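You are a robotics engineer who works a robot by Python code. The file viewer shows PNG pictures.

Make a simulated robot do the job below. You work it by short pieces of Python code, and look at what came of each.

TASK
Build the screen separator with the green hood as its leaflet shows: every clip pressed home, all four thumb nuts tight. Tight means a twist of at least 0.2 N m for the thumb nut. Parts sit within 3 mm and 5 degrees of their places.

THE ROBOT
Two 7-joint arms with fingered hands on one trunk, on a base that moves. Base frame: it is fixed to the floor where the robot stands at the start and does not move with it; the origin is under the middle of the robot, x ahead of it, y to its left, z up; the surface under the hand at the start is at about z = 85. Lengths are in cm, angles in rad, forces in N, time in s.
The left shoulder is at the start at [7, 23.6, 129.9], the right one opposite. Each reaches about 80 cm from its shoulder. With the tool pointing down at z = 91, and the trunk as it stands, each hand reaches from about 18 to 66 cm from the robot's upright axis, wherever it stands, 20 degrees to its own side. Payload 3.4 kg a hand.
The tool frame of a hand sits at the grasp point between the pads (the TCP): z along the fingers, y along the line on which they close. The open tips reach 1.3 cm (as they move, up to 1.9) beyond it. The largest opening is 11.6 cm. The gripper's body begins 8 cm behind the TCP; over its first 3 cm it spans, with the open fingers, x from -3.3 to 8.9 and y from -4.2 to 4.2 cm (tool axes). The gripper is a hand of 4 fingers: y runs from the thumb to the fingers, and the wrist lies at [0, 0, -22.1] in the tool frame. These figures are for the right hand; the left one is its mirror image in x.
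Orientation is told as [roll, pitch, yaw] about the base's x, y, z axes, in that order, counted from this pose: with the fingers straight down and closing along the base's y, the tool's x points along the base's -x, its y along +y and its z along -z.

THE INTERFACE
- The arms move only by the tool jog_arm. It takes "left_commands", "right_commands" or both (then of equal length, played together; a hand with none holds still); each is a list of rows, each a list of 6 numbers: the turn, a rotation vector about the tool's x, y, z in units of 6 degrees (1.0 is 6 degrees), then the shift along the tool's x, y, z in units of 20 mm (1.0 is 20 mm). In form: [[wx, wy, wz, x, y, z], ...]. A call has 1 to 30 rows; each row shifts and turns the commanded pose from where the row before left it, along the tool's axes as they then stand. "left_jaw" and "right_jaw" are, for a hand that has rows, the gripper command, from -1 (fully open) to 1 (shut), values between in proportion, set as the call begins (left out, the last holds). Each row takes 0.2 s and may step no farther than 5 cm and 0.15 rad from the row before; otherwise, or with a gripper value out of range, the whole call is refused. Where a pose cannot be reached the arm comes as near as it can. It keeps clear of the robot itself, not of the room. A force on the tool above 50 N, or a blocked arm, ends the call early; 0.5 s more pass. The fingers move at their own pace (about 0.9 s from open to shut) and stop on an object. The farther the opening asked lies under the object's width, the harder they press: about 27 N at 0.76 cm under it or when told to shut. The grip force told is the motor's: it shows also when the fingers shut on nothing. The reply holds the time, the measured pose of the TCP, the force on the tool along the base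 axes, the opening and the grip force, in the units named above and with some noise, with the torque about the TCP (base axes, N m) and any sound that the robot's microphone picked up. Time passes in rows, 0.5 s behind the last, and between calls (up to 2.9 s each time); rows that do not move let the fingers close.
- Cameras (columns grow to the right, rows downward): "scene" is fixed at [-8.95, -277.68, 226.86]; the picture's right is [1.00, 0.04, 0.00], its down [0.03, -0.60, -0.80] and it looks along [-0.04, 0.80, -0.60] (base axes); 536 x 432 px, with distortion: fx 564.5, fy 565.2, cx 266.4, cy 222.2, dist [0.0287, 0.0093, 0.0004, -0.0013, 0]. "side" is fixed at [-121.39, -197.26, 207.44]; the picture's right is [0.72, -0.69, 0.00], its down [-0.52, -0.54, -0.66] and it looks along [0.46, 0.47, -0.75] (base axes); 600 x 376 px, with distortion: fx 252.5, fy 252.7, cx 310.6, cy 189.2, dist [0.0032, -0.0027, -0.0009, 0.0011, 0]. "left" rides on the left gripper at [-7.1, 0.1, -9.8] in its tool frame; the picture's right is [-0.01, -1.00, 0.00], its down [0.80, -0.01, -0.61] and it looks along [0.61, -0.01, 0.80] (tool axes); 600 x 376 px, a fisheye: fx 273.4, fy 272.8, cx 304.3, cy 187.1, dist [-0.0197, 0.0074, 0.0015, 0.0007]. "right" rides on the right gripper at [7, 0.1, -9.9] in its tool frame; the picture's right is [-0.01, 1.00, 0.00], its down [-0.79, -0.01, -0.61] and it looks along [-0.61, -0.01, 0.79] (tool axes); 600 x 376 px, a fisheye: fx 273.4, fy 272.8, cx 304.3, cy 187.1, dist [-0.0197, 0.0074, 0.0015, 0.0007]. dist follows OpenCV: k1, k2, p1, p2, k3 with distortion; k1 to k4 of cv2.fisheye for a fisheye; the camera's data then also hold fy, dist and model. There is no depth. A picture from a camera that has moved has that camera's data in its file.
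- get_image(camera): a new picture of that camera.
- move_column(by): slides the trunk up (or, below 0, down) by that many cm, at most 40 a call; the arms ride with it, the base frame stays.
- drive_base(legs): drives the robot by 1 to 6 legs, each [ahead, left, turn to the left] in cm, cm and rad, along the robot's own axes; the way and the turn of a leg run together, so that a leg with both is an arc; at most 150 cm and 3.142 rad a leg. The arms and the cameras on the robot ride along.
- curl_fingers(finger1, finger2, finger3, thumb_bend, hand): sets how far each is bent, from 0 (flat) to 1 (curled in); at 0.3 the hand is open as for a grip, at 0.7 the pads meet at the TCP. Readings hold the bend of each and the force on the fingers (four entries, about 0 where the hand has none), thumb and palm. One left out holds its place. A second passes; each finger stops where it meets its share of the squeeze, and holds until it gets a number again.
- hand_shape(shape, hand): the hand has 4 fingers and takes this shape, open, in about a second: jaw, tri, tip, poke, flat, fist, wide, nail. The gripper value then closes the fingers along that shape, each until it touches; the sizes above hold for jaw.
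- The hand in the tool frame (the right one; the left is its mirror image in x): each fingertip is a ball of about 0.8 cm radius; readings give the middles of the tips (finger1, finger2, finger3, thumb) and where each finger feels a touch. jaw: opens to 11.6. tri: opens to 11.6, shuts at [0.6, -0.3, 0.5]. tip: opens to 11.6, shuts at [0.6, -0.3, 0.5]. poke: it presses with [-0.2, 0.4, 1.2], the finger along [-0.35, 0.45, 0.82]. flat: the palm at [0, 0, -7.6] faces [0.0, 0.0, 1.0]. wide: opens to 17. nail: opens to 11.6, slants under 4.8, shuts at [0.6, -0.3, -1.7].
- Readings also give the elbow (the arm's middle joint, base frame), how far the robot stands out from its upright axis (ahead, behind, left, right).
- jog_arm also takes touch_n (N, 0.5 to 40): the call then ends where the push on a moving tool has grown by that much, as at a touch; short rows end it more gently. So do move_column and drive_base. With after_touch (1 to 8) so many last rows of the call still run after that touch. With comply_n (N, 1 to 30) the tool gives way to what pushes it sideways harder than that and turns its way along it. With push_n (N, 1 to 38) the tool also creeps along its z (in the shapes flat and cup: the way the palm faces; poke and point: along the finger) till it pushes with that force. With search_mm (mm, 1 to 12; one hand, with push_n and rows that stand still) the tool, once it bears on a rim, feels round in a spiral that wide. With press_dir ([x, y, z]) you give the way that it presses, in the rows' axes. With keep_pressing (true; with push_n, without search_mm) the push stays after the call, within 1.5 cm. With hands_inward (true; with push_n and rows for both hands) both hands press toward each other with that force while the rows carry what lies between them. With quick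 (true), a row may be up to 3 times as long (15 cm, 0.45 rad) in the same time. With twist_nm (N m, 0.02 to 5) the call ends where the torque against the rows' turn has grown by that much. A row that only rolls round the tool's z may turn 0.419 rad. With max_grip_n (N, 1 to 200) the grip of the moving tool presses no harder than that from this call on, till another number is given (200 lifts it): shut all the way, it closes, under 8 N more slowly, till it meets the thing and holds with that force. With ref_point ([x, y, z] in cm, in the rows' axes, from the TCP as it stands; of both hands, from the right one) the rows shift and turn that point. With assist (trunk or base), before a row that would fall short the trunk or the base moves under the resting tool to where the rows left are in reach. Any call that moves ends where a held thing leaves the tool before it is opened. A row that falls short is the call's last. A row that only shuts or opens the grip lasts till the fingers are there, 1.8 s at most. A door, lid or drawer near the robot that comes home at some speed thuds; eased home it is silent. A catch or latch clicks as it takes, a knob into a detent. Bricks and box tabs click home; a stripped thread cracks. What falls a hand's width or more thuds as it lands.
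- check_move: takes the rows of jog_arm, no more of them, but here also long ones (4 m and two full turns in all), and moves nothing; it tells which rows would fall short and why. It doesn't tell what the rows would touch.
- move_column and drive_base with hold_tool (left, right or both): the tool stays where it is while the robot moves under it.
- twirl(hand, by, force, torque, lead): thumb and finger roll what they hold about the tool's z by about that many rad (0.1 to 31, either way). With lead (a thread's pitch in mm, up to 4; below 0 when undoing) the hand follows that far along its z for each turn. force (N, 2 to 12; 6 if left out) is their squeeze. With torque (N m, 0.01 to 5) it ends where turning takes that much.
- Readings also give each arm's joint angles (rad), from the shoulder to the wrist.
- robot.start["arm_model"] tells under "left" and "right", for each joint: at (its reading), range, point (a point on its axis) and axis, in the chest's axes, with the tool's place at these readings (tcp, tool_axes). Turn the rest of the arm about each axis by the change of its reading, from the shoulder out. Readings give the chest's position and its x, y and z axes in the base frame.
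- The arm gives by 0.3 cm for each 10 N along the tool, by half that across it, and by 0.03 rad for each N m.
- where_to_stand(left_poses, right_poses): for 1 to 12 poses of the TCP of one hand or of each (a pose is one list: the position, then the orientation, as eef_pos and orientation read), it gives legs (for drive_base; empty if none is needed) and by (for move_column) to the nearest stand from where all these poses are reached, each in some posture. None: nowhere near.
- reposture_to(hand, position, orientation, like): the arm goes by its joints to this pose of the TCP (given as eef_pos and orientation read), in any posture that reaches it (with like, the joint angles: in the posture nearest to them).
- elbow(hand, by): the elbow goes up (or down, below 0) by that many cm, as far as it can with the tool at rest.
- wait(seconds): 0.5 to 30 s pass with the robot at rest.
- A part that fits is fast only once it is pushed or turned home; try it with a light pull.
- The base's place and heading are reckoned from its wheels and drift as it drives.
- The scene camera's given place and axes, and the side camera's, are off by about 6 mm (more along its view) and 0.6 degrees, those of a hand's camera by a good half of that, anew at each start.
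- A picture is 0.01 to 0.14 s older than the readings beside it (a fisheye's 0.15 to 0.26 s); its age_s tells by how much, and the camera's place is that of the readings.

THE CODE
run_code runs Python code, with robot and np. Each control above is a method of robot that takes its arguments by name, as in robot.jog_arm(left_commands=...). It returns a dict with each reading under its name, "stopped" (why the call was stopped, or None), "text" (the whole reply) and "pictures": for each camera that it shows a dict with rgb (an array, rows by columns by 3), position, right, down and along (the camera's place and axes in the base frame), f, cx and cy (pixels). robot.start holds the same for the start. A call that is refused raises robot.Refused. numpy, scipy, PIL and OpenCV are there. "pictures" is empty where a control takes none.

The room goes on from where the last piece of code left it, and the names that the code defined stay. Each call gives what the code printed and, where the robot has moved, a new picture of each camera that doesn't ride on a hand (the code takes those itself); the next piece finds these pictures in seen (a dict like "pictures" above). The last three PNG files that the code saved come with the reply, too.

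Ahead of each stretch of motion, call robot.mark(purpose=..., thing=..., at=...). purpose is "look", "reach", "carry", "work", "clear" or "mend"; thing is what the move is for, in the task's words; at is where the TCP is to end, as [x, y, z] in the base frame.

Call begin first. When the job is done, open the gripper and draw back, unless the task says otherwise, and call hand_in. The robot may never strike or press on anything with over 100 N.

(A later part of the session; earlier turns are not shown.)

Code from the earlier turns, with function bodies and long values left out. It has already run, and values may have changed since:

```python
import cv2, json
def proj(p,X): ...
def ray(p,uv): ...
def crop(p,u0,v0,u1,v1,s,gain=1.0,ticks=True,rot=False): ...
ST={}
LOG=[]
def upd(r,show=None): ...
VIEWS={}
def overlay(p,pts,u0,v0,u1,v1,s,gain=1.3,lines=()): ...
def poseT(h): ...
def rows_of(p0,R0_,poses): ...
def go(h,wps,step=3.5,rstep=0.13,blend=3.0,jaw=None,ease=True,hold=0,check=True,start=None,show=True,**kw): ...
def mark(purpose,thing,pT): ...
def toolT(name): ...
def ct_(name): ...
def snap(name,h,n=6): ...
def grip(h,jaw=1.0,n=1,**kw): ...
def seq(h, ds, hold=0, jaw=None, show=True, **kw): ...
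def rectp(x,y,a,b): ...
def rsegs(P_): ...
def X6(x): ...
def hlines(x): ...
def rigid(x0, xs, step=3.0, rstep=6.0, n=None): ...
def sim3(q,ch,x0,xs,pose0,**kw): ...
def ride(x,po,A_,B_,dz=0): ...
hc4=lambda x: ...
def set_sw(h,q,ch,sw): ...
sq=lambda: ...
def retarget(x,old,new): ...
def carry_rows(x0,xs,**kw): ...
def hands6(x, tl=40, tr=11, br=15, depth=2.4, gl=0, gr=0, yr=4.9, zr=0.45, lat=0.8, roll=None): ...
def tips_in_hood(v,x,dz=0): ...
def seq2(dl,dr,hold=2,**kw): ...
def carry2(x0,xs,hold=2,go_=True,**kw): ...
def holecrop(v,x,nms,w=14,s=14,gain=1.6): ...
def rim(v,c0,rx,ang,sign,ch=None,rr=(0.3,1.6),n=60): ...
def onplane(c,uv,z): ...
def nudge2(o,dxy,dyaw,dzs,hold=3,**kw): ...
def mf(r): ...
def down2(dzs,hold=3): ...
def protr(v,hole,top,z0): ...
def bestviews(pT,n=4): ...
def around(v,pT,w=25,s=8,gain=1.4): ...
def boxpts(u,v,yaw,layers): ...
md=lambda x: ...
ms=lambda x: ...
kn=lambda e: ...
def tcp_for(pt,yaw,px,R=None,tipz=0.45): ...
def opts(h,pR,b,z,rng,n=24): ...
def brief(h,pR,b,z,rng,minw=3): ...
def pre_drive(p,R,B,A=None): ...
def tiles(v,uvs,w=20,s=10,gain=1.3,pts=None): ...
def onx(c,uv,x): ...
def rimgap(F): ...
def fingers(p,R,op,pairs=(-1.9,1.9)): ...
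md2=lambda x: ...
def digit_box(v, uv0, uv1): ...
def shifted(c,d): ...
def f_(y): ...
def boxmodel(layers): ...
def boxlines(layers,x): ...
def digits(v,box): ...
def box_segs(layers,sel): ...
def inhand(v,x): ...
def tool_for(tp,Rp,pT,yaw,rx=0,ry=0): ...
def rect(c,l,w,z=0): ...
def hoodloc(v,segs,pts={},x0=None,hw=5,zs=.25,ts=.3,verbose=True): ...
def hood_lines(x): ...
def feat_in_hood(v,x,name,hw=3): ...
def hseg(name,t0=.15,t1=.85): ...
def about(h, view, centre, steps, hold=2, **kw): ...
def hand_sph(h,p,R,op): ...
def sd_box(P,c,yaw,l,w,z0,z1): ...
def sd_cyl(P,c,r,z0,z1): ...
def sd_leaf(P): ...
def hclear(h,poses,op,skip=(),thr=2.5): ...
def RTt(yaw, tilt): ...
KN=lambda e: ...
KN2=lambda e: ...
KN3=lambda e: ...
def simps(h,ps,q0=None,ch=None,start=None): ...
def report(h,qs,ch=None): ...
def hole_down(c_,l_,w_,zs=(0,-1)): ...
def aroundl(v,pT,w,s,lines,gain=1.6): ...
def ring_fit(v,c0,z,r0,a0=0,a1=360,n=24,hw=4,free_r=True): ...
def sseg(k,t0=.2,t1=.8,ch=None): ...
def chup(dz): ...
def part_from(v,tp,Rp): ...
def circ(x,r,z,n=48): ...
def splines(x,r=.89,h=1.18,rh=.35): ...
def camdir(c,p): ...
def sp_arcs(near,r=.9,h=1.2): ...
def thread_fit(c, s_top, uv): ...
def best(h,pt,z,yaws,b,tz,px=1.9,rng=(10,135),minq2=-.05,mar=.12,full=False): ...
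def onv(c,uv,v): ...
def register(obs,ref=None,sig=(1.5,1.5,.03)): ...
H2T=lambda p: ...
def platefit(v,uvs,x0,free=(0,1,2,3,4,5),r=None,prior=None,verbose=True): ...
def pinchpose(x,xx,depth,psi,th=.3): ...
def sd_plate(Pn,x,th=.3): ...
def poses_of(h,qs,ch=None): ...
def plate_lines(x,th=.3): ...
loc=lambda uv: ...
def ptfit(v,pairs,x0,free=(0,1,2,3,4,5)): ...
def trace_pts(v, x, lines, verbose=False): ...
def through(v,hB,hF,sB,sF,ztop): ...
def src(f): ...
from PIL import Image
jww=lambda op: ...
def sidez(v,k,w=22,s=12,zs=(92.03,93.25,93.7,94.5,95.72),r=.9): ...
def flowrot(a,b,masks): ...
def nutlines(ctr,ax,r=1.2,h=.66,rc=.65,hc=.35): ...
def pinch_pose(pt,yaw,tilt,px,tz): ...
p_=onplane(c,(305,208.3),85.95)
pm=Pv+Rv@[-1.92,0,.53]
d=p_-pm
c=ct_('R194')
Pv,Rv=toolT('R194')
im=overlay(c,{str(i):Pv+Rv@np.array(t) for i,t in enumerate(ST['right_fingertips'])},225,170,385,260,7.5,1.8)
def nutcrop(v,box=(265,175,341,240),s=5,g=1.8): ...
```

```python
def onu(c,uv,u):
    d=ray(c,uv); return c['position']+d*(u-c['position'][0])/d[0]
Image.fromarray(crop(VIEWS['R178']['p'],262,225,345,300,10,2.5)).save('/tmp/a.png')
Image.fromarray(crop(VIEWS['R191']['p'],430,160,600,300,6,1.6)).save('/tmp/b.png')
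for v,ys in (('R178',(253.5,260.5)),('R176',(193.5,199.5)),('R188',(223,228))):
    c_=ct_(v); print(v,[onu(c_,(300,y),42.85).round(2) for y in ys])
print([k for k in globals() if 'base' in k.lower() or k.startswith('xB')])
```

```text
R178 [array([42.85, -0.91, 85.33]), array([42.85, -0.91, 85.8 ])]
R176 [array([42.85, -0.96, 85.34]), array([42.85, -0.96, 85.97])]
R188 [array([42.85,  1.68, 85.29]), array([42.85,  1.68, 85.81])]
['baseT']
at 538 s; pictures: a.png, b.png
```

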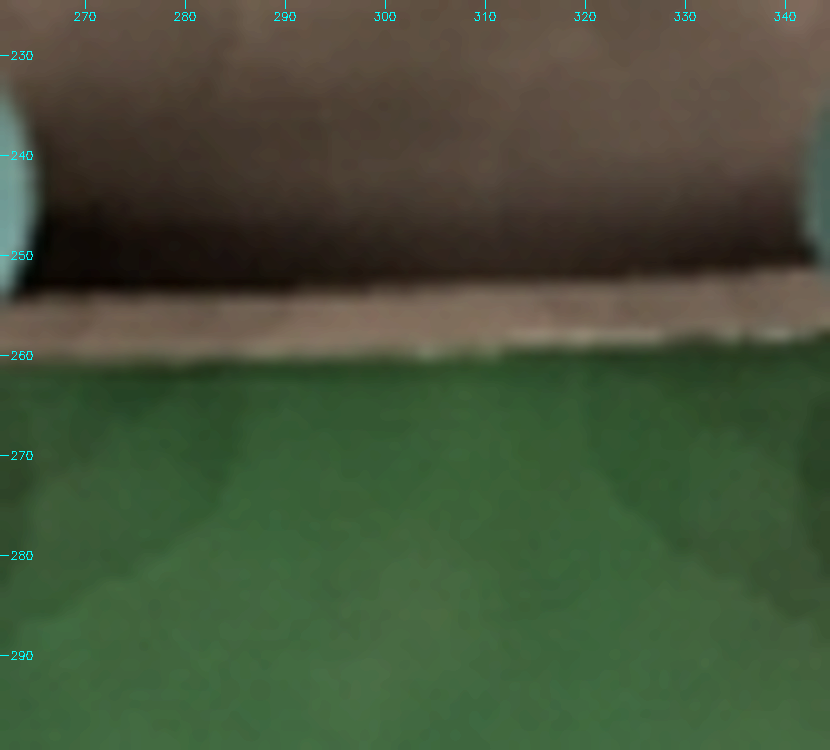

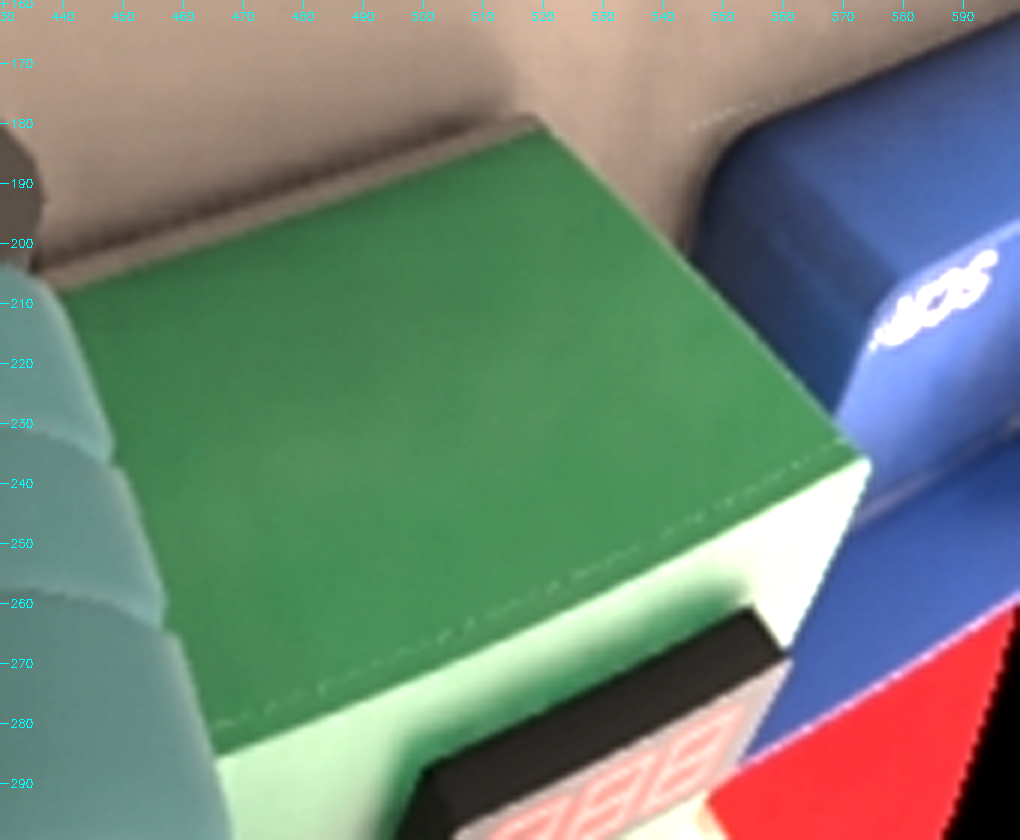

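```python
names=[n for n in VIEWS if n[1:].isdigit() and 108<=int(n[1:])<=143]
for n in names:
    t=VIEWS[n]['tips']; print(n,toolT(n)[0].round(1),np.round(t[:,1],2).tolist(),np.round(t[:,2],2).tolist())
for l in LOG:
    if 340<l['time']<452: print(l['time'],l['right_eef_pos'],l['right_finger forces'],l.get('right_touch'),'|',l['left_eef_pos'],l['left_finger forces'][:5])
```

```text
2]
L120 [42.  36.  88.1] [1.96, 2.09, -2.07, -1.98] [0.49, 0.5, 0.52, 0.44]
R120 [30.9 -3.5 97.4] [1.34, 0.36, -0.48, -1.24] [0.26, 0.15, 0.09, 0.33]
R121 [31.  -3.4 93.4] [1.34, 0.36, -0.48, -1.25] [0.26, 0.15, 0.09, 0.35]
L122 [42.  35.8 86.3] [1.96, 2.09, -2.07, -1.98] [0.49, 0.5, 0.52, 0.44]
R122 [ 36.  -16.9 102.1] [2.1, 2.2, -2.17, -2.19] [0.44, 0.49, 0.48, 0.48]
L123 [42.1 35.9 86.4] [0.4, 1.38, -1.23, -0.68] [0.04, 0.43, 0.37, 0.08]
L124 [40.1  8.4 97.9] [0.4, 1.38, -1.23, -0.68] [0.04, 0.43, 0.37, 0.08]
L125 [40.4  8.5 97.2] [0.4, 1.38, -1.23, -0.68] [0.04, 0.43, 0.37, 0.08]
L126 [40.2  8.4 93.3] [0.4, 1.38, -1.23, -0.68] [0.04, 0.43, 0.37, 0.08]
L127 [34.4 18.8 90.3] [2.18, 0.52, -0.56, -2.19] [0.53, 0.03, 0.0, 0.53]
L128 [34.4 15.1 86.3] [2.18, 0.52, -0.56, -2.19] [0.53, 0.03, 0.0, 0.53]
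L129 [34.4 18.3 86.5] [2.7, 0.56, -0.7, -0.14] [0.8, 0.19, 0.13, 0.17]
L130 [35.5 18.3 88.2] [3.0, 3.01, -2.99, -2.98] [0.52, 0.53, 0.34, 0.46]
L131 [35.  18.3 86.3] [2.12, 2.12, -2.21, -2.23] [0.54, 0.47, 0.55, 0.37]
L132 [35.  18.3 86.3] [1.31, 0.55, -0.44, -1.23] [0.31, 0.04, 0.01, 0.36]
L133 [31.1 12.1 97.7] [1.31, 0.55, -0.44, -1.23] [0.31, 0.04, 0.01, 0.36]
L134 [30.9 12.  93.3] [1.31, 0.55, -0.44, -1.23] [0.31, 0.04, 0.01, 0.36]
L135 [30.8  6.6 99.9] [2.24, 2.21, -2.24, -2.19] [0.36, 0.41, 0.39, 0.39]
R136 [ 64.3   3.9 115.9] [2.1, 2.2, -2.17, -2.19] [0.44, 0.49, 0.48, 0.48]
L136 [33.2 29.8 99.9] [2.24, 2.21, -2.24, -2.19] [0.36, 0.41, 0.39, 0.39]
R137 [82.1 -0.  90. ] [2.1, 2.2, -2.17, -2.19] [0.44, 0.49, 0.48, 0.48]
R138 [82.   0.3 86.5] [2.1, 2.2, -2.17, -2.19] [0.44, 0.49, 0.48, 0.48]
R139 [82.   0.3 86.5] [0.47, 1.54, -1.22, -0.56] [0.18, 0.41, 0.35, 0.18]
R140 [ 41.  -32.1 116. ] [0.47, 1.54, -1.22, -0.56] [0.18, 0.41, 0.35, 0.18]
L140 [ 31.    6.3 100. ] [2.24, 2.21, -2.24, -2.19] [0.36, 0.41, 0.39, 0.39]
R141 [41.8 -4.3 98. ] [0.47, 1.54, -1.22, -0.56] [0.18, 0.41, 0.35, 0.18]
L141 [49.8 21.5 91.5] [7.02, 7.05, -6.98, -6.98] [0.17, 0.31, 0.34, 0.29]
R142 [41.6 -4.4 97.2] [0.47, 1.54, -1.22, -0.56] [0.18, 0.41, 0.35, 0.18]
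L142 [49.8 21.4 90.1] [7.02, 7.05, -6.98, -6.98] [0.17, 0.31, 0.34, 0.29]
R143 [41.7 -4.2 93.5] [0.47, 1.54, -1.22, -0.56] [0.18, 0.41, 0.35, 0.18]
L143 [49.7 21.5 87. ] [7.02, 7.05, -6.98, -6.98] [0.17, 0.31, 0.34, 0.29]
340.1 [46.55, -11.94, 89.25] [0.1, 0.0, 0.1, 0.0, 0.0, 0.1] None | [70.78, 16.33, 91.25] [0.0, 0.1, 0.0, 0.1, 0.0]
341.1 [46.53, -11.94, 89.25] [0.0, 0.0, 0.0, 0.0, 0.1, 0.0] None | [71.6, 12.58, 89.98] [0.0, 0.1, 0.0, 0.1, 0.0]
342.4 [46.5, -11.86, 89.37] [0.0, 0.0, 0.1, 0.0, 0.1, 0.0] None | [71.37, 12.33, 87.49] [0.0, 0.0, 0.1, 0.0, 0.1]
344.4 [46.49, -11.96, 86.5] [0.0, 0.0, 0.0, 0.0, 0.1, 0.0] None | [71.38, 12.33, 87.5] [0.0, 14.5, 14.6, 0.0, 0.0]
346.0 [46.5, -11.97, 86.49] [24.3, 0.0, 0.1, 0.1, 24.3, 0.0] [[1.95, 1.02, 0.34], None, None, [1.8, -0.68, 0.26]] | [71.38, 12.33, 87.5] [0.0, 13.7, 13.7, 0.0, 0.0]
347.9 [46.59, -11.85, 97.45] [24.3, 0.0, 0.1, 0.0, 24.2, 0.0] [[1.93, 0.99, 0.31], None, None, [1.78, -0.68, 0.3]] | [71.5, 12.31, 98.34] [0.0, 14.1, 14.0, 0.0, 0.0]
352.8 [34.61, -35.77, 99.01] [24.5, 0.0, 0.0, 0.1, 24.5, 0.1] [[1.93, 0.93, 0.27], None, None, [1.83, -0.7, 0.22]] | [29.19, -13.35, 95.8] [0.0, 13.7, 13.8, 0.1, 0.1]
353.8 [34.61, -35.77, 99.01] [24.7, 0.0, 0.1, 0.0, 24.5, 0.1] [[1.84, 0.91, 0.36], None, None, [1.76, -0.72, 0.24]] | [29.8, -13.33, 94.47] [0.1, 13.7, 13.7, 0.0, 0.1]
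355.7 [34.64, -35.77, 99.0] [24.5, 0.0, 0.1, 0.0, 24.5, 0.0] [[1.91, 0.89, 0.24], None, None, [1.83, -0.78, 0.31]] | [29.59, -13.51, 93.98] [0.0, 14.8, 14.7, 0.1, 0.0]
358.0 [34.61, -35.78, 99.01] [24.5, 0.1, 0.0, 0.0, 24.4, 0.0] [[1.9, 0.81, 0.34], None, None, [1.83, -0.83, 0.29]] | [29.71, -13.61, 95.94] [0.0, 0.1, 0.0, 0.1, 0.1]
359.8 [34.61, -35.77, 99.01] [24.4, 0.1, 0.0, 0.0, 24.5, 0.0] [[1.87, 0.74, 0.31], None, None, [1.74, -0.83, 0.23]] | [29.72, -13.6, 95.94] [0.0, 12.2, 12.4, 0.0, 0.0]
362.7 [34.61, -35.75, 99.03] [24.5, 0.0, 0.1, 0.0, 24.5, 0.1] [[1.84, 0.77, 0.27], None, None, [1.8, -0.8, 0.28]] | [29.63, -13.54, 94.98] [0.0, 12.8, 14.3, 0.1, 0.0]
368.3 [30.22, -6.09, 98.0] [25.0, 0.1, 0.0, 0.0, 25.0, 0.1] [[1.84, 0.91, 0.24], None, None, [1.81, -0.83, 0.26]] | [45.46, 29.12, 92.34] [0.1, 0.0, 0.0, 0.1, 0.0]
369.6 [30.14, -6.31, 97.31] [24.9, 0.0, 0.0, 0.1, 24.9, 0.0] [[1.88, 0.95, 0.28], None, None, [1.84, -0.81, 0.22]] | [45.86, 31.45, 88.06] [0.0, 0.0, 0.0, 0.0, 0.1]
373.1 [30.14, -6.28, 93.41] [25.6, 0.1, 0.0, 0.1, 25.4, 0.0] [[1.89, 0.9, 0.29], None, None, [1.67, -0.78, 0.31]] | [45.87, 31.44, 88.04] [0.0, 0.0, 0.0, 0.0, 0.0]
375.8 [33.5, -20.37, 102.13] [0.0, 0.1, 0.0, 0.0, 0.1, 0.1] None | [45.86, 31.29, 86.26] [0.0, 0.0, 0.1, 0.0, 0.6]
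376.9 [33.5, -20.37, 102.11] [0.1, 0.0, 0.0, 0.0, 0.1, 0.0] None | [45.93, 31.41, 86.35] [0.0, 20.0, 20.0, 0.0, 0.1]
380.8 [33.61, -20.48, 101.97] [0.0, 0.0, 0.0, 0.0, 0.0, 0.1] None | [40.71, 4.32, 98.0] [0.0, 19.9, 19.9, 0.0, 0.1]
384.3 [33.61, -20.48, 101.97] [0.0, 0.0, 0.0, 0.0, 0.1, 0.0] None | [40.87, 4.42, 97.23] [0.1, 19.9, 19.9, 0.1, 0.0]
390.2 [33.61, -20.51, 101.96] [0.1, 0.1, 0.0, 0.1, 0.1, 0.1] None | [40.8, 4.3, 93.31] [0.0, 20.9, 20.8, 0.0, 0.0]
396.7 [33.61, -20.43, 101.98] [0.1, 0.1, 0.1, 0.1, 0.0, 0.0] None | [36.32, 15.45, 90.28] [0.0, 0.0, 0.0, 0.0, 0.0]
397.9 [33.61, -20.43, 101.98] [0.1, 0.0, 0.0, 0.1, 0.0, 0.0] None | [36.32, 15.43, 90.29] [0.0, 0.0, 0.0, 0.1, 0.2]
401.1 [33.61, -20.45, 101.97] [0.1, 0.0, 0.1, 0.1, 0.0, 0.0] None | [35.83, 11.76, 86.35] [0.1, 0.1, 0.0, 0.0, 0.0]
402.3 [33.46, -20.47, 102.07] [0.1, 0.0, 0.1, 0.1, 0.1, 0.0] None | [35.72, 11.58, 86.47] [23.7, 0.0, 0.0, 0.0, 16.1]
403.3 [33.44, -20.47, 102.05] [0.0, 0.0, 0.1, 0.1, 0.0, 0.1] None | [35.78, 11.78, 86.5] [4.7, 0.0, 0.0, 0.0, 2.2]
405.1 [33.44, -20.44, 102.05] [0.0, 0.0, 0.0, 0.1, 0.1, 0.0] None | [36.2, 14.86, 86.46] [3.7, 0.0, 0.0, 0.0, 3.5]
406.9 [33.43, -20.44, 102.05] [0.0, 0.1, 0.1, 0.1, 0.0, 0.0] None | [37.28, 14.68, 88.31] [0.0, 0.0, 0.0, 0.1, 0.0]
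408.4 [33.44, -20.45, 102.05] [0.1, 0.0, 0.0, 0.1, 0.0, 0.1] None | [36.77, 14.74, 86.37] [0.2, 0.1, 0.0, 0.1, 0.0]
409.5 [33.44, -20.45, 102.05] [0.0, 0.1, 0.1, 0.0, 0.0, 0.1] None | [36.77, 14.74, 86.36] [23.7, 0.0, 0.0, 0.0, 23.6]
411.5 [33.46, -20.46, 102.04] [0.0, 0.1, 0.0, 0.0, 0.1, 0.1] None | [32.18, 9.15, 97.64] [23.8, 0.0, 0.0, 0.0, 23.7]
415.2 [33.45, -20.46, 102.04] [0.0, 0.1, 0.0, 0.0, 0.0, 0.0] None | [31.96, 9.1, 93.29] [25.6, 0.0, 0.0, 0.0, 24.2]
419.5 [36.85, -36.38, 115.95] [0.0, 0.1, 0.0, 0.1, 0.1, 0.1] None | [31.32, 3.71, 99.96] [0.0, 0.1, 0.0, 0.1, 0.0]
422.3 [64.18, -3.42, 115.93] [0.0, 0.0, 0.1, 0.1, 0.0, 0.0] None | [36.85, 26.28, 99.93] [0.1, 0.0, 0.0, 0.0, 0.0]
425.3 [81.47, -9.68, 89.98] [0.1, 0.0, 0.1, 0.1, 0.1, 0.0] None | [36.89, 26.31, 99.92] [0.0, 0.1, 0.1, 0.0, 0.0]
427.3 [81.39, -9.33, 86.5] [0.1, 0.0, 0.0, 0.0, 0.0, 0.0] None | [36.9, 26.31, 99.92] [0.1, 0.0, 0.0, 0.0, 0.0]
428.9 [81.39, -9.31, 86.51] [0.0, 10.3, 10.1, 0.0, 0.0, 0.0] [None, [-1.85, 1.0, 0.39], [-1.78, -0.71, 0.44], None] | [36.9, 26.31, 99.92] [0.1, 0.0, 0.1, 0.1, 0.0]
432.3 [63.58, -2.78, 115.94] [0.1, 10.1, 10.2, 0.0, 0.0, 0.1] [None, [-1.98, 1.01, 0.4], [-1.81, -0.75, 0.37], None] | [36.87, 26.56, 99.99] [0.0, 0.1, 0.0, 0.1, 0.1]
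435.2 [36.69, -35.79, 116.03] [0.0, 10.3, 10.2, 0.0, 0.0, 0.0] [None, [-1.92, 1.01, 0.43], [-1.86, -0.69, 0.38], None] | [31.3, 3.49, 100.01] [0.0, 0.0, 0.1, 0.0, 0.0]
441.5 [40.77, -8.34, 97.91] [0.0, 10.3, 10.2, 0.1, 0.0, 0.0] [None, [-1.87, 0.94, 0.36], [-1.76, -0.7, 0.33], None] | [51.76, 16.33, 91.5] [0.0, 0.0, 0.1, 0.0, 0.1]
443.1 [40.63, -8.41, 97.21] [0.1, 10.7, 11.0, 0.1, 0.0, 0.0] [None, [-1.92, 1.09, 0.39], [-1.89, -0.72, 0.38], None] | [51.75, 16.3, 90.03] [0.0, 0.1, 0.1, 0.0, 0.0]
446.9 [40.78, -8.29, 93.46] [0.1, 11.0, 11.3, 0.0, 0.0, 0.1] [None, [-1.91, 1.0, 0.34], [-1.79, -0.67, 0.4], None] | [51.66, 16.31, 87.02] [0.0, 0.1, 0.1, 0.0, 0.1]
451.1 [38.7, -27.97, 99.99] [0.1, 0.0, 0.0, 0.1, 0.1, 0.0] None | [51.59, 16.35, 86.63] [0.1, 0.0, 0.0, 0.0, 0.0]
at 538 s; pictures: none, as the robot has not moved
```

```python
Image.fromarray(np.hstack([nutcrop(v,(275,175,335,235),5,1.6) for v in ('R139','R140','R141','R142')])).save('/tmp/a.png')
rs=[n for n in VIEWS if n[0]=='R' and n[1:].isdigit() and 105<=int(n[1:])<=121 and abs(VIEWS[n]['tips'][0,1]-1.34)<.2]
print(rs)
Image.fromarray(np.hstack([nutcrop(v,(270,110,340,180),4,1.5) for v in [rs[0],rs[1],rs[-3],rs[-2]]])).save('/tmp/b.png')
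```

```text
['R113', 'R114', 'R119', 'R120', 'R121']
at 538 s; pictures: a.png, b.png
```

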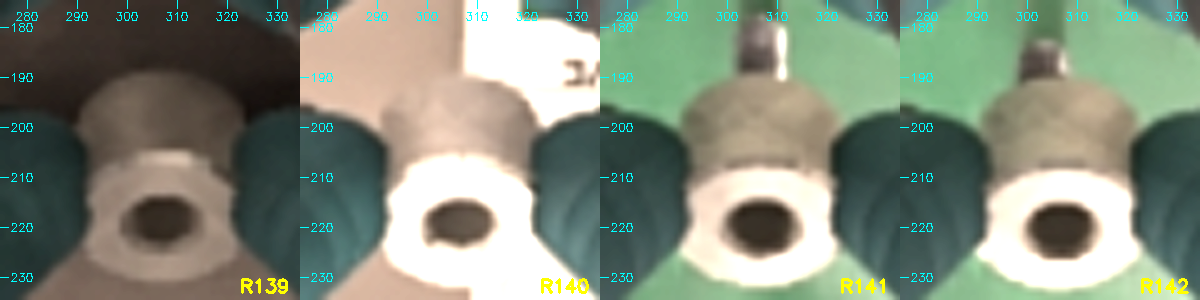

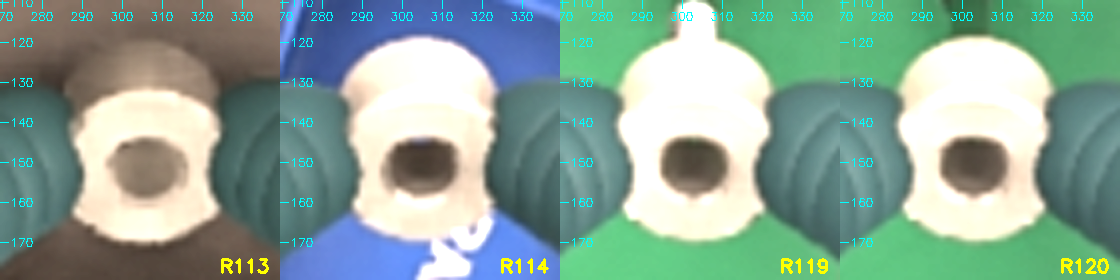

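```python
for v,uvs in (('R188',[(120,69),(300,41),(450,54)]),('R191',[(105,129),(262,57),(400,23)])):
    c_=ct_(v); print(v,[onplane(c_,uv,85.0).round(2) for uv in uvs])
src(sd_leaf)
c=ct_('R196'); print(onplane(ct_('R194'),(303,213),85.92),onplane(c,(302.5,207),85.92))
```

```text
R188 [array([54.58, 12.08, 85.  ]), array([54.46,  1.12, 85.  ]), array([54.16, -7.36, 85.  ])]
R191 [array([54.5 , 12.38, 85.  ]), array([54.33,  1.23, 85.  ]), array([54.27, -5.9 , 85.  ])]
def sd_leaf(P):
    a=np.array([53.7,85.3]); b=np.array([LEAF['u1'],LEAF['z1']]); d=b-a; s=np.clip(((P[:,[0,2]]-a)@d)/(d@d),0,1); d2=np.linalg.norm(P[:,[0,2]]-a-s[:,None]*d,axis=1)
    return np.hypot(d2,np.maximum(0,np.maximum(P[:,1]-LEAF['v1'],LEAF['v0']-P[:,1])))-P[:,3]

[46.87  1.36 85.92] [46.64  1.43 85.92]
at 538 s; pictures: none, as the robot has not moved
```

```python
Pv,Rv=toolT('R196'); P,R=poseT('right')
pt,Rt=pinch_pose([48.8,1.42,87.2],180.5,4,-1.9,1.42); print(pt)
mark('mend','thumb nut',pt-[0,0,1.3])
go('right',[(P+[.2,0,1.0],R),(pt+P-Pv,Rt)],step=1.5,blend=.7)
r=upd(robot.hand_shape(shape='flat',hand='right'),None); print(ST['right_fingertips'])
r=upd(robot.curl_fingers(thumb_bend=0.36,hand='right'),'right'); print(ST['right_fingertips'],ST['right_bend'])
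snap('R197','right')
Image.fromarray(crop(VIEWS['R197']['p'],0,0,600,376,2,1.3)).save('/tmp/a.png')
```

```text
[50.6   1.44 88.75]
right t 539.5 T [50.56  1.44 88.65] rpyT [  -0.17    4.07 -179.73] F [-0.2  -0.02  0.8 ] M [ 0.01  0.01 -0.01] open 0.02 gf 3.0 ff [0.1, 0.1, 0.1, 0.0, 0.0, 0.1]
    q [ 1.14 -0.13 -1.86  0.95 -1.89  1.12 -0.35] sw 91 elbT [ 36.35 -23.11 123.74] {'leaf': (1.5, 'cam'), 'wallL': (35.2, 'knuckle'), 'wallB': (28.9, 'cam'), 'stud': (6.9, 'knuckle')} chestT [  5.53  -5.72 135.71] hd -0.2
     ["right joints allow a turn about the tool's z of: [3.491, -2.618]", 'stops so far: 1']
[[1.92, 3.0, 1.53], [-1.9, 1.07, 1.29], [-1.87, -1.31, 1.46], [1.78, 2.01, 0.11]]
right t 541.8 T [50.56  1.42 88.65] rpyT [  -0.23    4.18 -179.78] F [-0.02  0.2  -0.8 ] M [ 0.02  0.02 -0.02] open 0.0 gf 0.2 ff [0.1, 0.0, 0.0, 0.0, 0.0, 0.1]
    q [ 1.14 -0.13 -1.86  0.95 -1.89  1.12 -0.35] sw 91 elbT [ 36.   -23.28 123.78] {'leaf': (1.5, 'cam'), 'wallL': (35.2, 'knuckle'), 'wallB': (28.9, 'cam'), 'stud': (6.9, 'knuckle')} chestT [  5.52  -5.74 135.71] hd -0.2
     ['left_mean force: [0.06, -0.14, 0.08]', 'right_mean force: [0.04, 0.09, -0.17]', 'stops so far: 1']
[[1.85, 1.81, 1.52], [-1.9, 1.07, 1.29], [-1.85, -1.19, 1.43], [1.88, 0.72, 0.9]] [0.58, 0.63, 0.63, 0.0]
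at 542 s; pictures: scene, side, a.png
```

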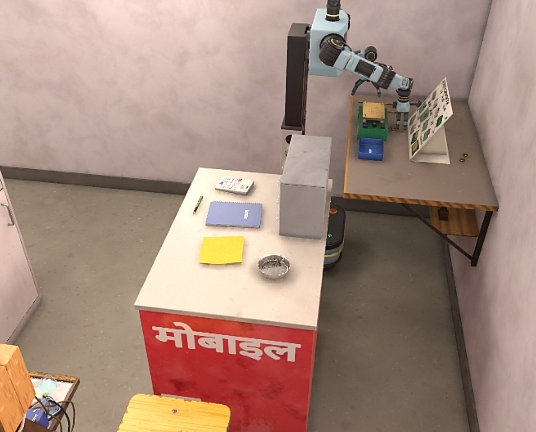

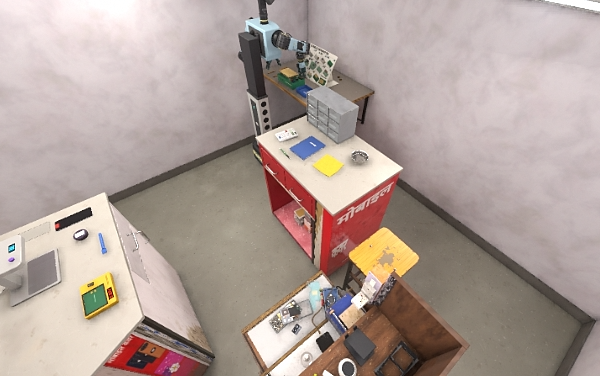

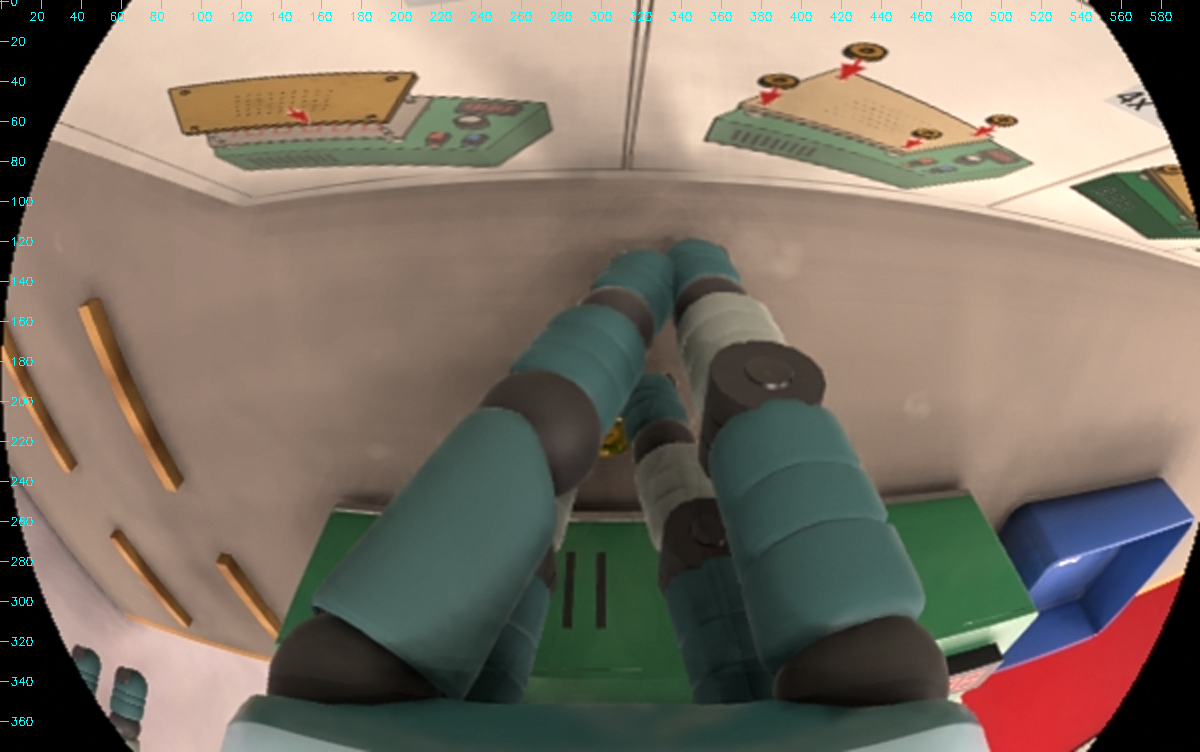

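```python
p=VIEWS['R197']['p']
Image.fromarray(np.vstack([crop(p,370,12,455,55,13,1.0),crop(p,445,48,530,80,13,1.0)])).save('/tmp/a.png')
# the best earlier pictures of the leaflet's step 10 and the views of the finished thing
c=ct_('R197'); 
def onleaf(c,uv):
    n=np.array([26.4,0,-15.3]); d=ray(c,uv); return c['position']+d*(n@(np.array([54.4,0,85.0])-c['position']))/(n@d)
X=onleaf(c,(410,35)); print(X)
o=[]
for v in VIEWS:
    try:
        cc=ct_(v)
    except Exception: continue
    uv=proj(cc,X); d=cc['position']-X; D=np.linalg.norm(d); cs=d@np.array([-26.4,0,15.3])/30.5/D
    if 20<uv[0]<580 and 10<uv[1]<300 and cs>0: o.append((round(cs**.5/D,4),v,uv.round(0).tolist()))
print(sorted(o)[::-1][:10])
```

```text
[57.35 -1.94 90.08]
[(np.float64(0.0748), 'R197', [410.0, 35.0]), (np.float64(0.0385), 'L86', [195.0, 32.0]), (np.float64(0.0384), 'L80', [196.0, 33.0]), (np.float64(0.0379), 'L162', [27.0, 109.0]), (np.float64(0.0379), 'L161', [27.0, 109.0]), (np.float64(0.037), 'L174', [38.0, 99.0]), (np.float64(0.0366), 'L33', [572.0, 200.0]), (np.float64(0.0366), 'L173', [40.0, 97.0]), (np.float64(0.036), 'R93', [38.0, 200.0]), (np.float64(0.036), 'R92', [67.0, 173.0])]
at 542 s; pictures: a.png
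```

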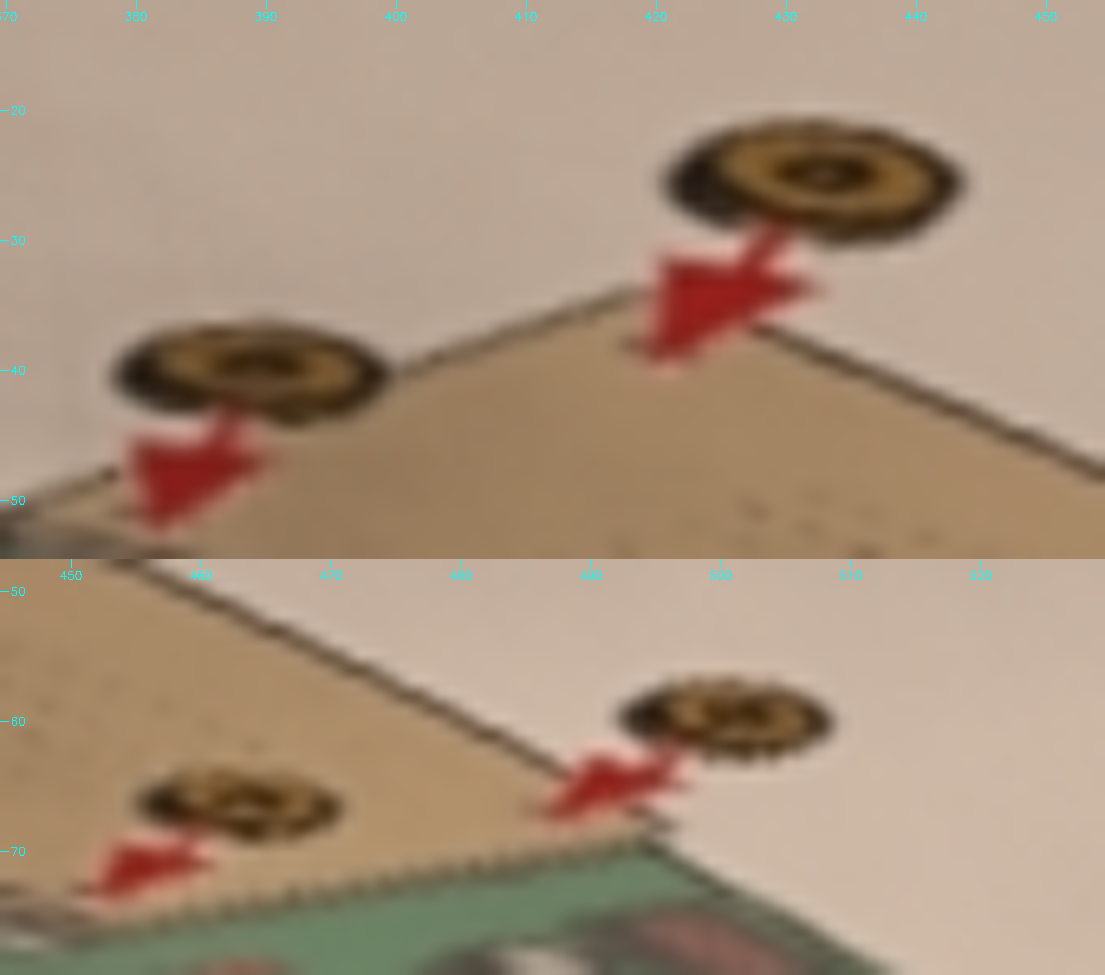

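```python
r=seq('right',[[0,0,-.4],[0,0,-.4],[0,0,-.25],[0,0,-.15],[0,0,-.1],[0,0,-.1],[0,0,-.1],[0,0,-.1]],touch_n=3); print(ST['right_fingertips'],ST['right_bend'])
snap('R198','right')
c=ct_('R198'); Pv,Rv=toolT('R198'); print(Pv,[(Pv+Rv@t).round(2) for t in ST['right_fingertips']])
Image.fromarray(crop(c,215,150,395,300,6,1.8)).save('/tmp/a.png')
```

```text
right t 543.9 T [50.73  1.34 87.34] rpyT [  -0.17    4.07 -179.78] F [ 0.59 -0.73 -0.1 ] M [-0.03  0.01 -0.02] open 0.01 gf 0.0 ff [0.0, 0.1, 0.1, 0.0, 0.1, 0.0]
    q [ 1.11 -0.16 -1.87  0.89 -1.89  1.1  -0.38] sw 92 elbT [ 35.73 -22.66 122.89] {'leaf': (0.7, 'cam'), 'wallL': (35.2, 'knuckle'), 'wallB': (28.8, 'cam'), 'stud': (6.9, 'knuckle')} chestT [  5.53  -5.73 135.71] hd -0.2
    STOPPED: stopped in row 8 (right hand): the force on the tool changed by as much as was asked; the commanded pose now lies on the row's line, as far along as the tool got
     ["right joints allow a turn about the tool's z of: [3.491, -2.618]", 'stops so far: 1', "stopped in row 8 (right hand): the force on the tool changed by as much as was asked; the commanded pose now lies on the row's line, as far along as the tool got"]
[[1.94, 1.36, 1.38], [-1.88, 1.1, 1.24], [-1.87, -0.94, 1.32], [1.89, -0.27, 1.0]] [0.62, 0.63, 0.63, 0.3]
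[50.72  1.4  87.29] [array([52.76,  0.04, 86.05]), array([48.94,  0.29, 85.91]), array([48.95,  2.33, 85.84]), array([52.68,  1.67, 86.43])]
at 544 s; pictures: scene, side, a.png
```

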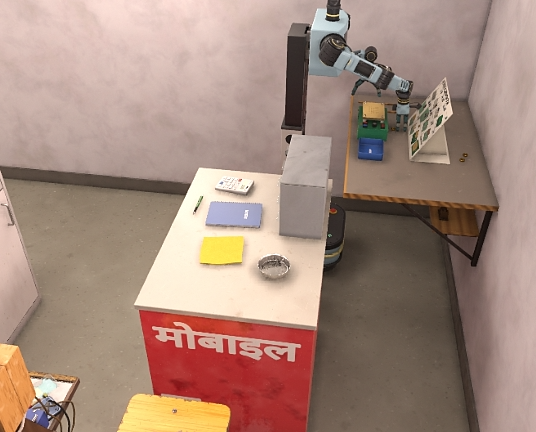

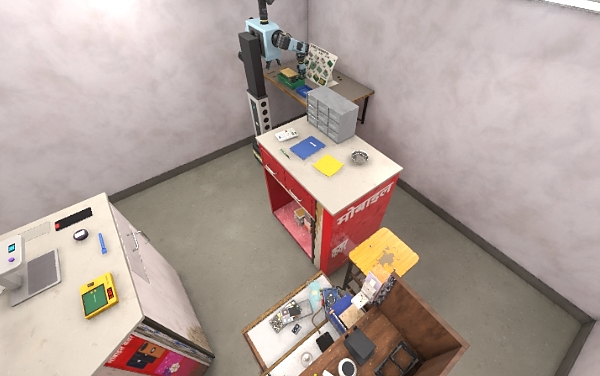

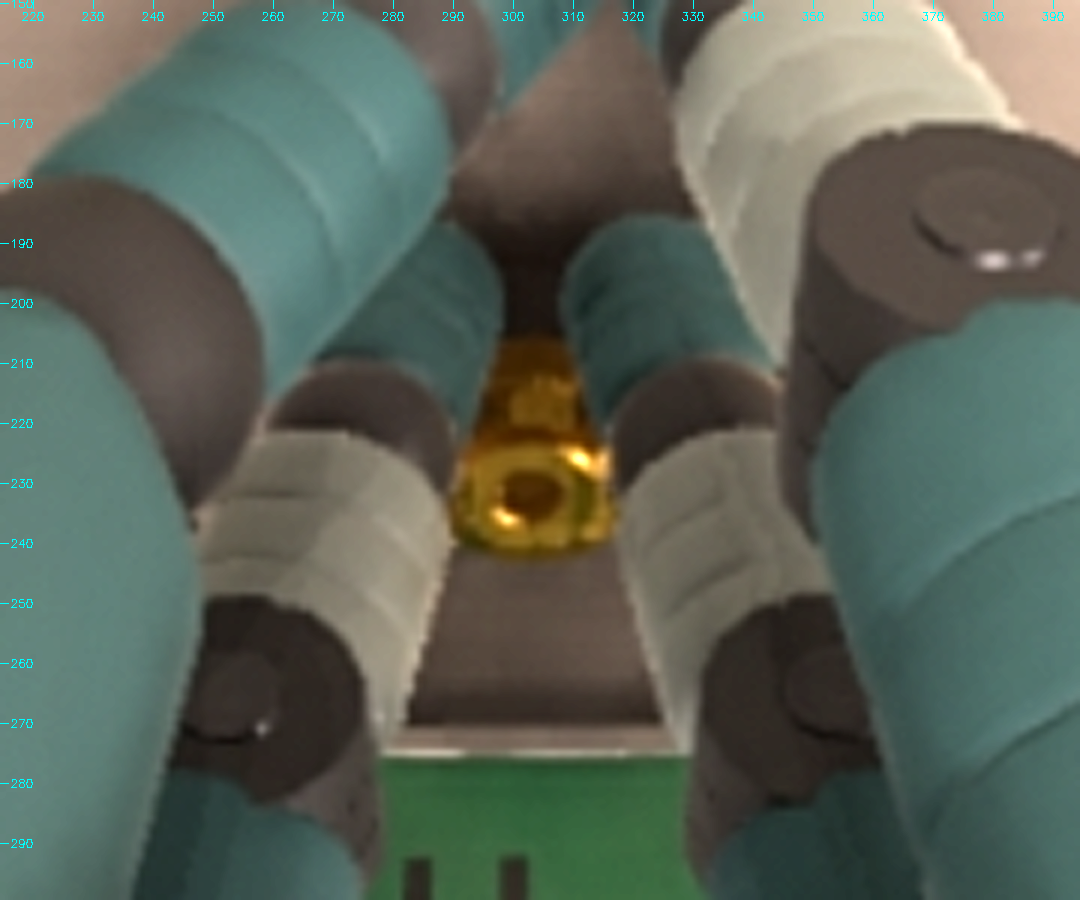

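```python
print('nut',onplane(c,(303,231.8),85.92),'wall',onplane(c,(303,275.7),85.83))
P,R=poseT('right'); pm=P+R@[-1.9,0,1.42]; print(pm)
ps=[]
for s_,tl in [(.25,4),(.9,3.3),(1.7,2.5),(2.4,1.8),(2.8,1.5),(3.0,1.5),(3.15,1.5),(3.3,1.5),(3.42,1.5),(3.54,1.5),(3.66,1.5),(3.78,1.5)]:
    ps.append(pinch_pose(pm+[-s_,-.008*s_,.04],180.3,tl,-1.9,1.42))
r=upd(robot.jog_arm(right_commands=rows_of(P,R,ps),right_jaw=1.0,touch_n=3.5),'right'); print(ST['right_fingertips'],ST['right_shape'])
snap('R199','right')
c=ct_('R199'); Pv,Rv=toolT('R199'); print(Pv,[(Pv+Rv@t).round(2) for t in ST['right_fingertips']])
Image.fromarray(crop(c,215,150,395,300,6,1.8)).save('/tmp/a.png')
```

```text
nut [46.87  1.41 85.92] wall [42.72  1.43 85.83]
[48.94  1.34 85.79]
right t 546.8 T [47.36  1.5  87.38] rpyT [   0.      1.49 -179.73] F [2.06 0.45 0.  ] M [ 0.03 -0.05 -0.04] open 0.0 gf 0.1 ff [0.0, 0.5, 1.1, 0.0, 0.0, 0.0]
    q [ 1.11 -0.11 -1.88  1.02 -1.89  1.13 -0.29] sw 92 elbT [ 35.87 -23.84 122.8 ] {'leaf': (2.8, 'cam'), 'wallL': (35.2, 'knuckle'), 'wallB': (31.5, 'cam'), 'stud': (4.2, 'knuckle')} chestT [  5.54  -5.72 135.71] hd -0.2
    STOPPED: stopped in row 11 (right hand): the force on the tool changed by as much as was asked; the commanded pose now lies on the row's line, as far along as the tool got
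     ['right_touch: [-, [-2.54, 0.69, 1.48], [-2.43, -0.86, 1.42], -]', "right joints allow a turn about the tool's z of: [3.491, -2.618]", 'stops so far: 1', "stopped in row 11 (right hand): the force on the tool changed by as much as was asked; the commanded pose now lies on the row's line, as far along as the tool got"]
[[1.82, 2.96, 1.5], [-1.88, 1.1, 1.24], [-1.9, -1.17, 1.38], [1.92, 1.9, 0.32]] flat
[47.45  1.44 87.32] [array([49.32, -1.52, 85.87]), array([45.61,  0.33, 86.04]), array([45.58,  2.6 , 85.9 ]), array([49.38, -0.46, 87.06])]
at 547 s; pictures: scene, side, a.png
```

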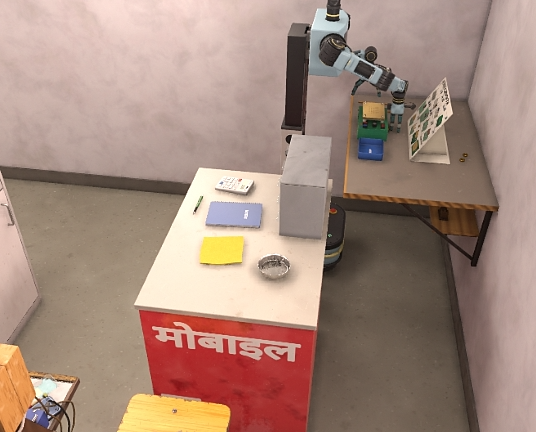

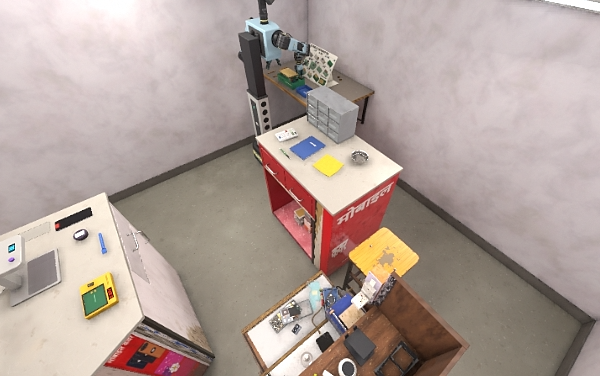

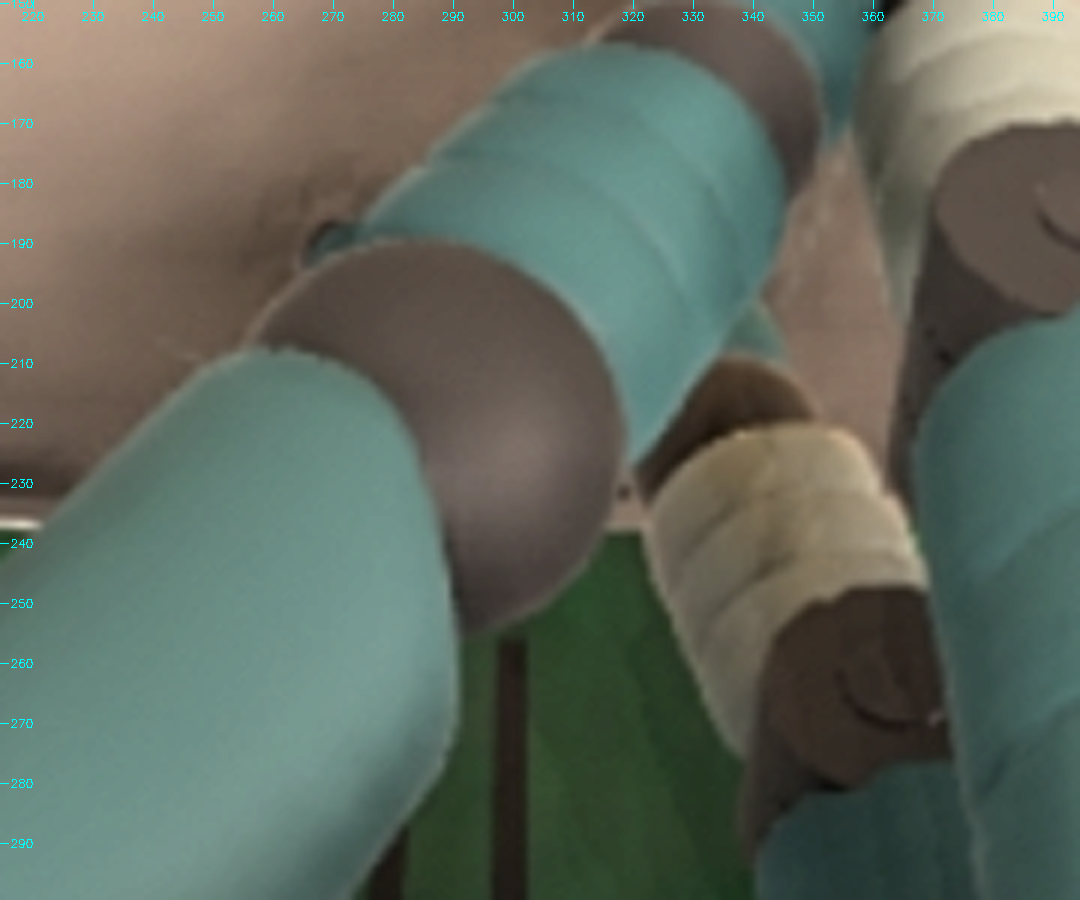

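```python
P,R=poseT('right'); pm=P+R@[-1.9,0,1.42]; print(pm)
prof=[(0,-.1),(0.03,-.12),(.05,-.12),(.05,0),(.05,.14),(.07,.28),(.1,.42),(.14,.56),(.19,.7),(.26,.84),(.33,.97),(.42,1.1),(.52,1.21),(.63,1.3),(.74,1.35),(.85,1.37),(.95,1.35),(1.03,1.3),(1.08,1.25),(1.08,1.25),(1.08,1.25)]
ps=[pinch_pose(pm+[-a,0,b],180.3,1.5-3.5*max(0,a-.05),-1.9,1.42) for a,b in prof]
mark('mend','thumb nut',ps[-1][0])
r=upd(robot.jog_arm(right_commands=rows_of(P,R,ps),push_n=4,press_dir=[-1,0,0]),'right'); print(ST['right_fingertips'],ST['right_shape'])
snap('R200','right')
c=ct_('R200'); Pv,Rv=toolT('R200'); print(Pv,[(Pv+Rv@t).round(2) for t in ST['right_fingertips']])
Image.fromarray(crop(c,215,150,395,300,6,1.8)).save('/tmp/a.png')
```

```text
[45.5   1.49 85.91]
right t 551.7 T [46.66  1.35 88.57] rpyT [   0.     -2.01 -179.73] F [3.61 0.13 5.6 ] M [-0.03  0.07 -0.02] open 0.0 gf 0.1 ff [0.0, 2.9, 3.3, 0.0, 0.0, 0.0]
    q [ 1.13 -0.1  -1.84  1.05 -1.83  1.18 -0.33] sw 93 elbT [ 36.12 -24.12 123.34] {'leaf': (3.3, 'cam'), 'wallL': (35.2, 'knuckle'), 'wallB': (31.6, 'cam'), 'stud': (3.7, 'knuckle')} chestT [  5.55  -5.73 135.72] hd -0.2
     ['left_mean force: [-0.24, -0.13, -0.08]', 'right_mean force: [3.53, -0.17, 4.89]', 'right_touch: [-, [-2.15, 0.61, 1.66], [-2.23, -0.85, 1.87], -]', "right joints allow a turn about the tool's z of: [3.491, -2.618]", 'stops so far: 1']
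[[1.82, 2.96, 1.5], [-1.86, 0.91, 1.38], [-1.9, -1.17, 1.38], [1.92, 1.9, 0.32]] flat
[46.69  1.34 88.65] [array([48.47, -1.61, 87.09]), array([44.79,  0.42, 87.34]), array([44.74,  2.5 , 87.34]), array([48.6 , -0.55, 88.26])]
at 552 s; pictures: scene, side, a.png
```

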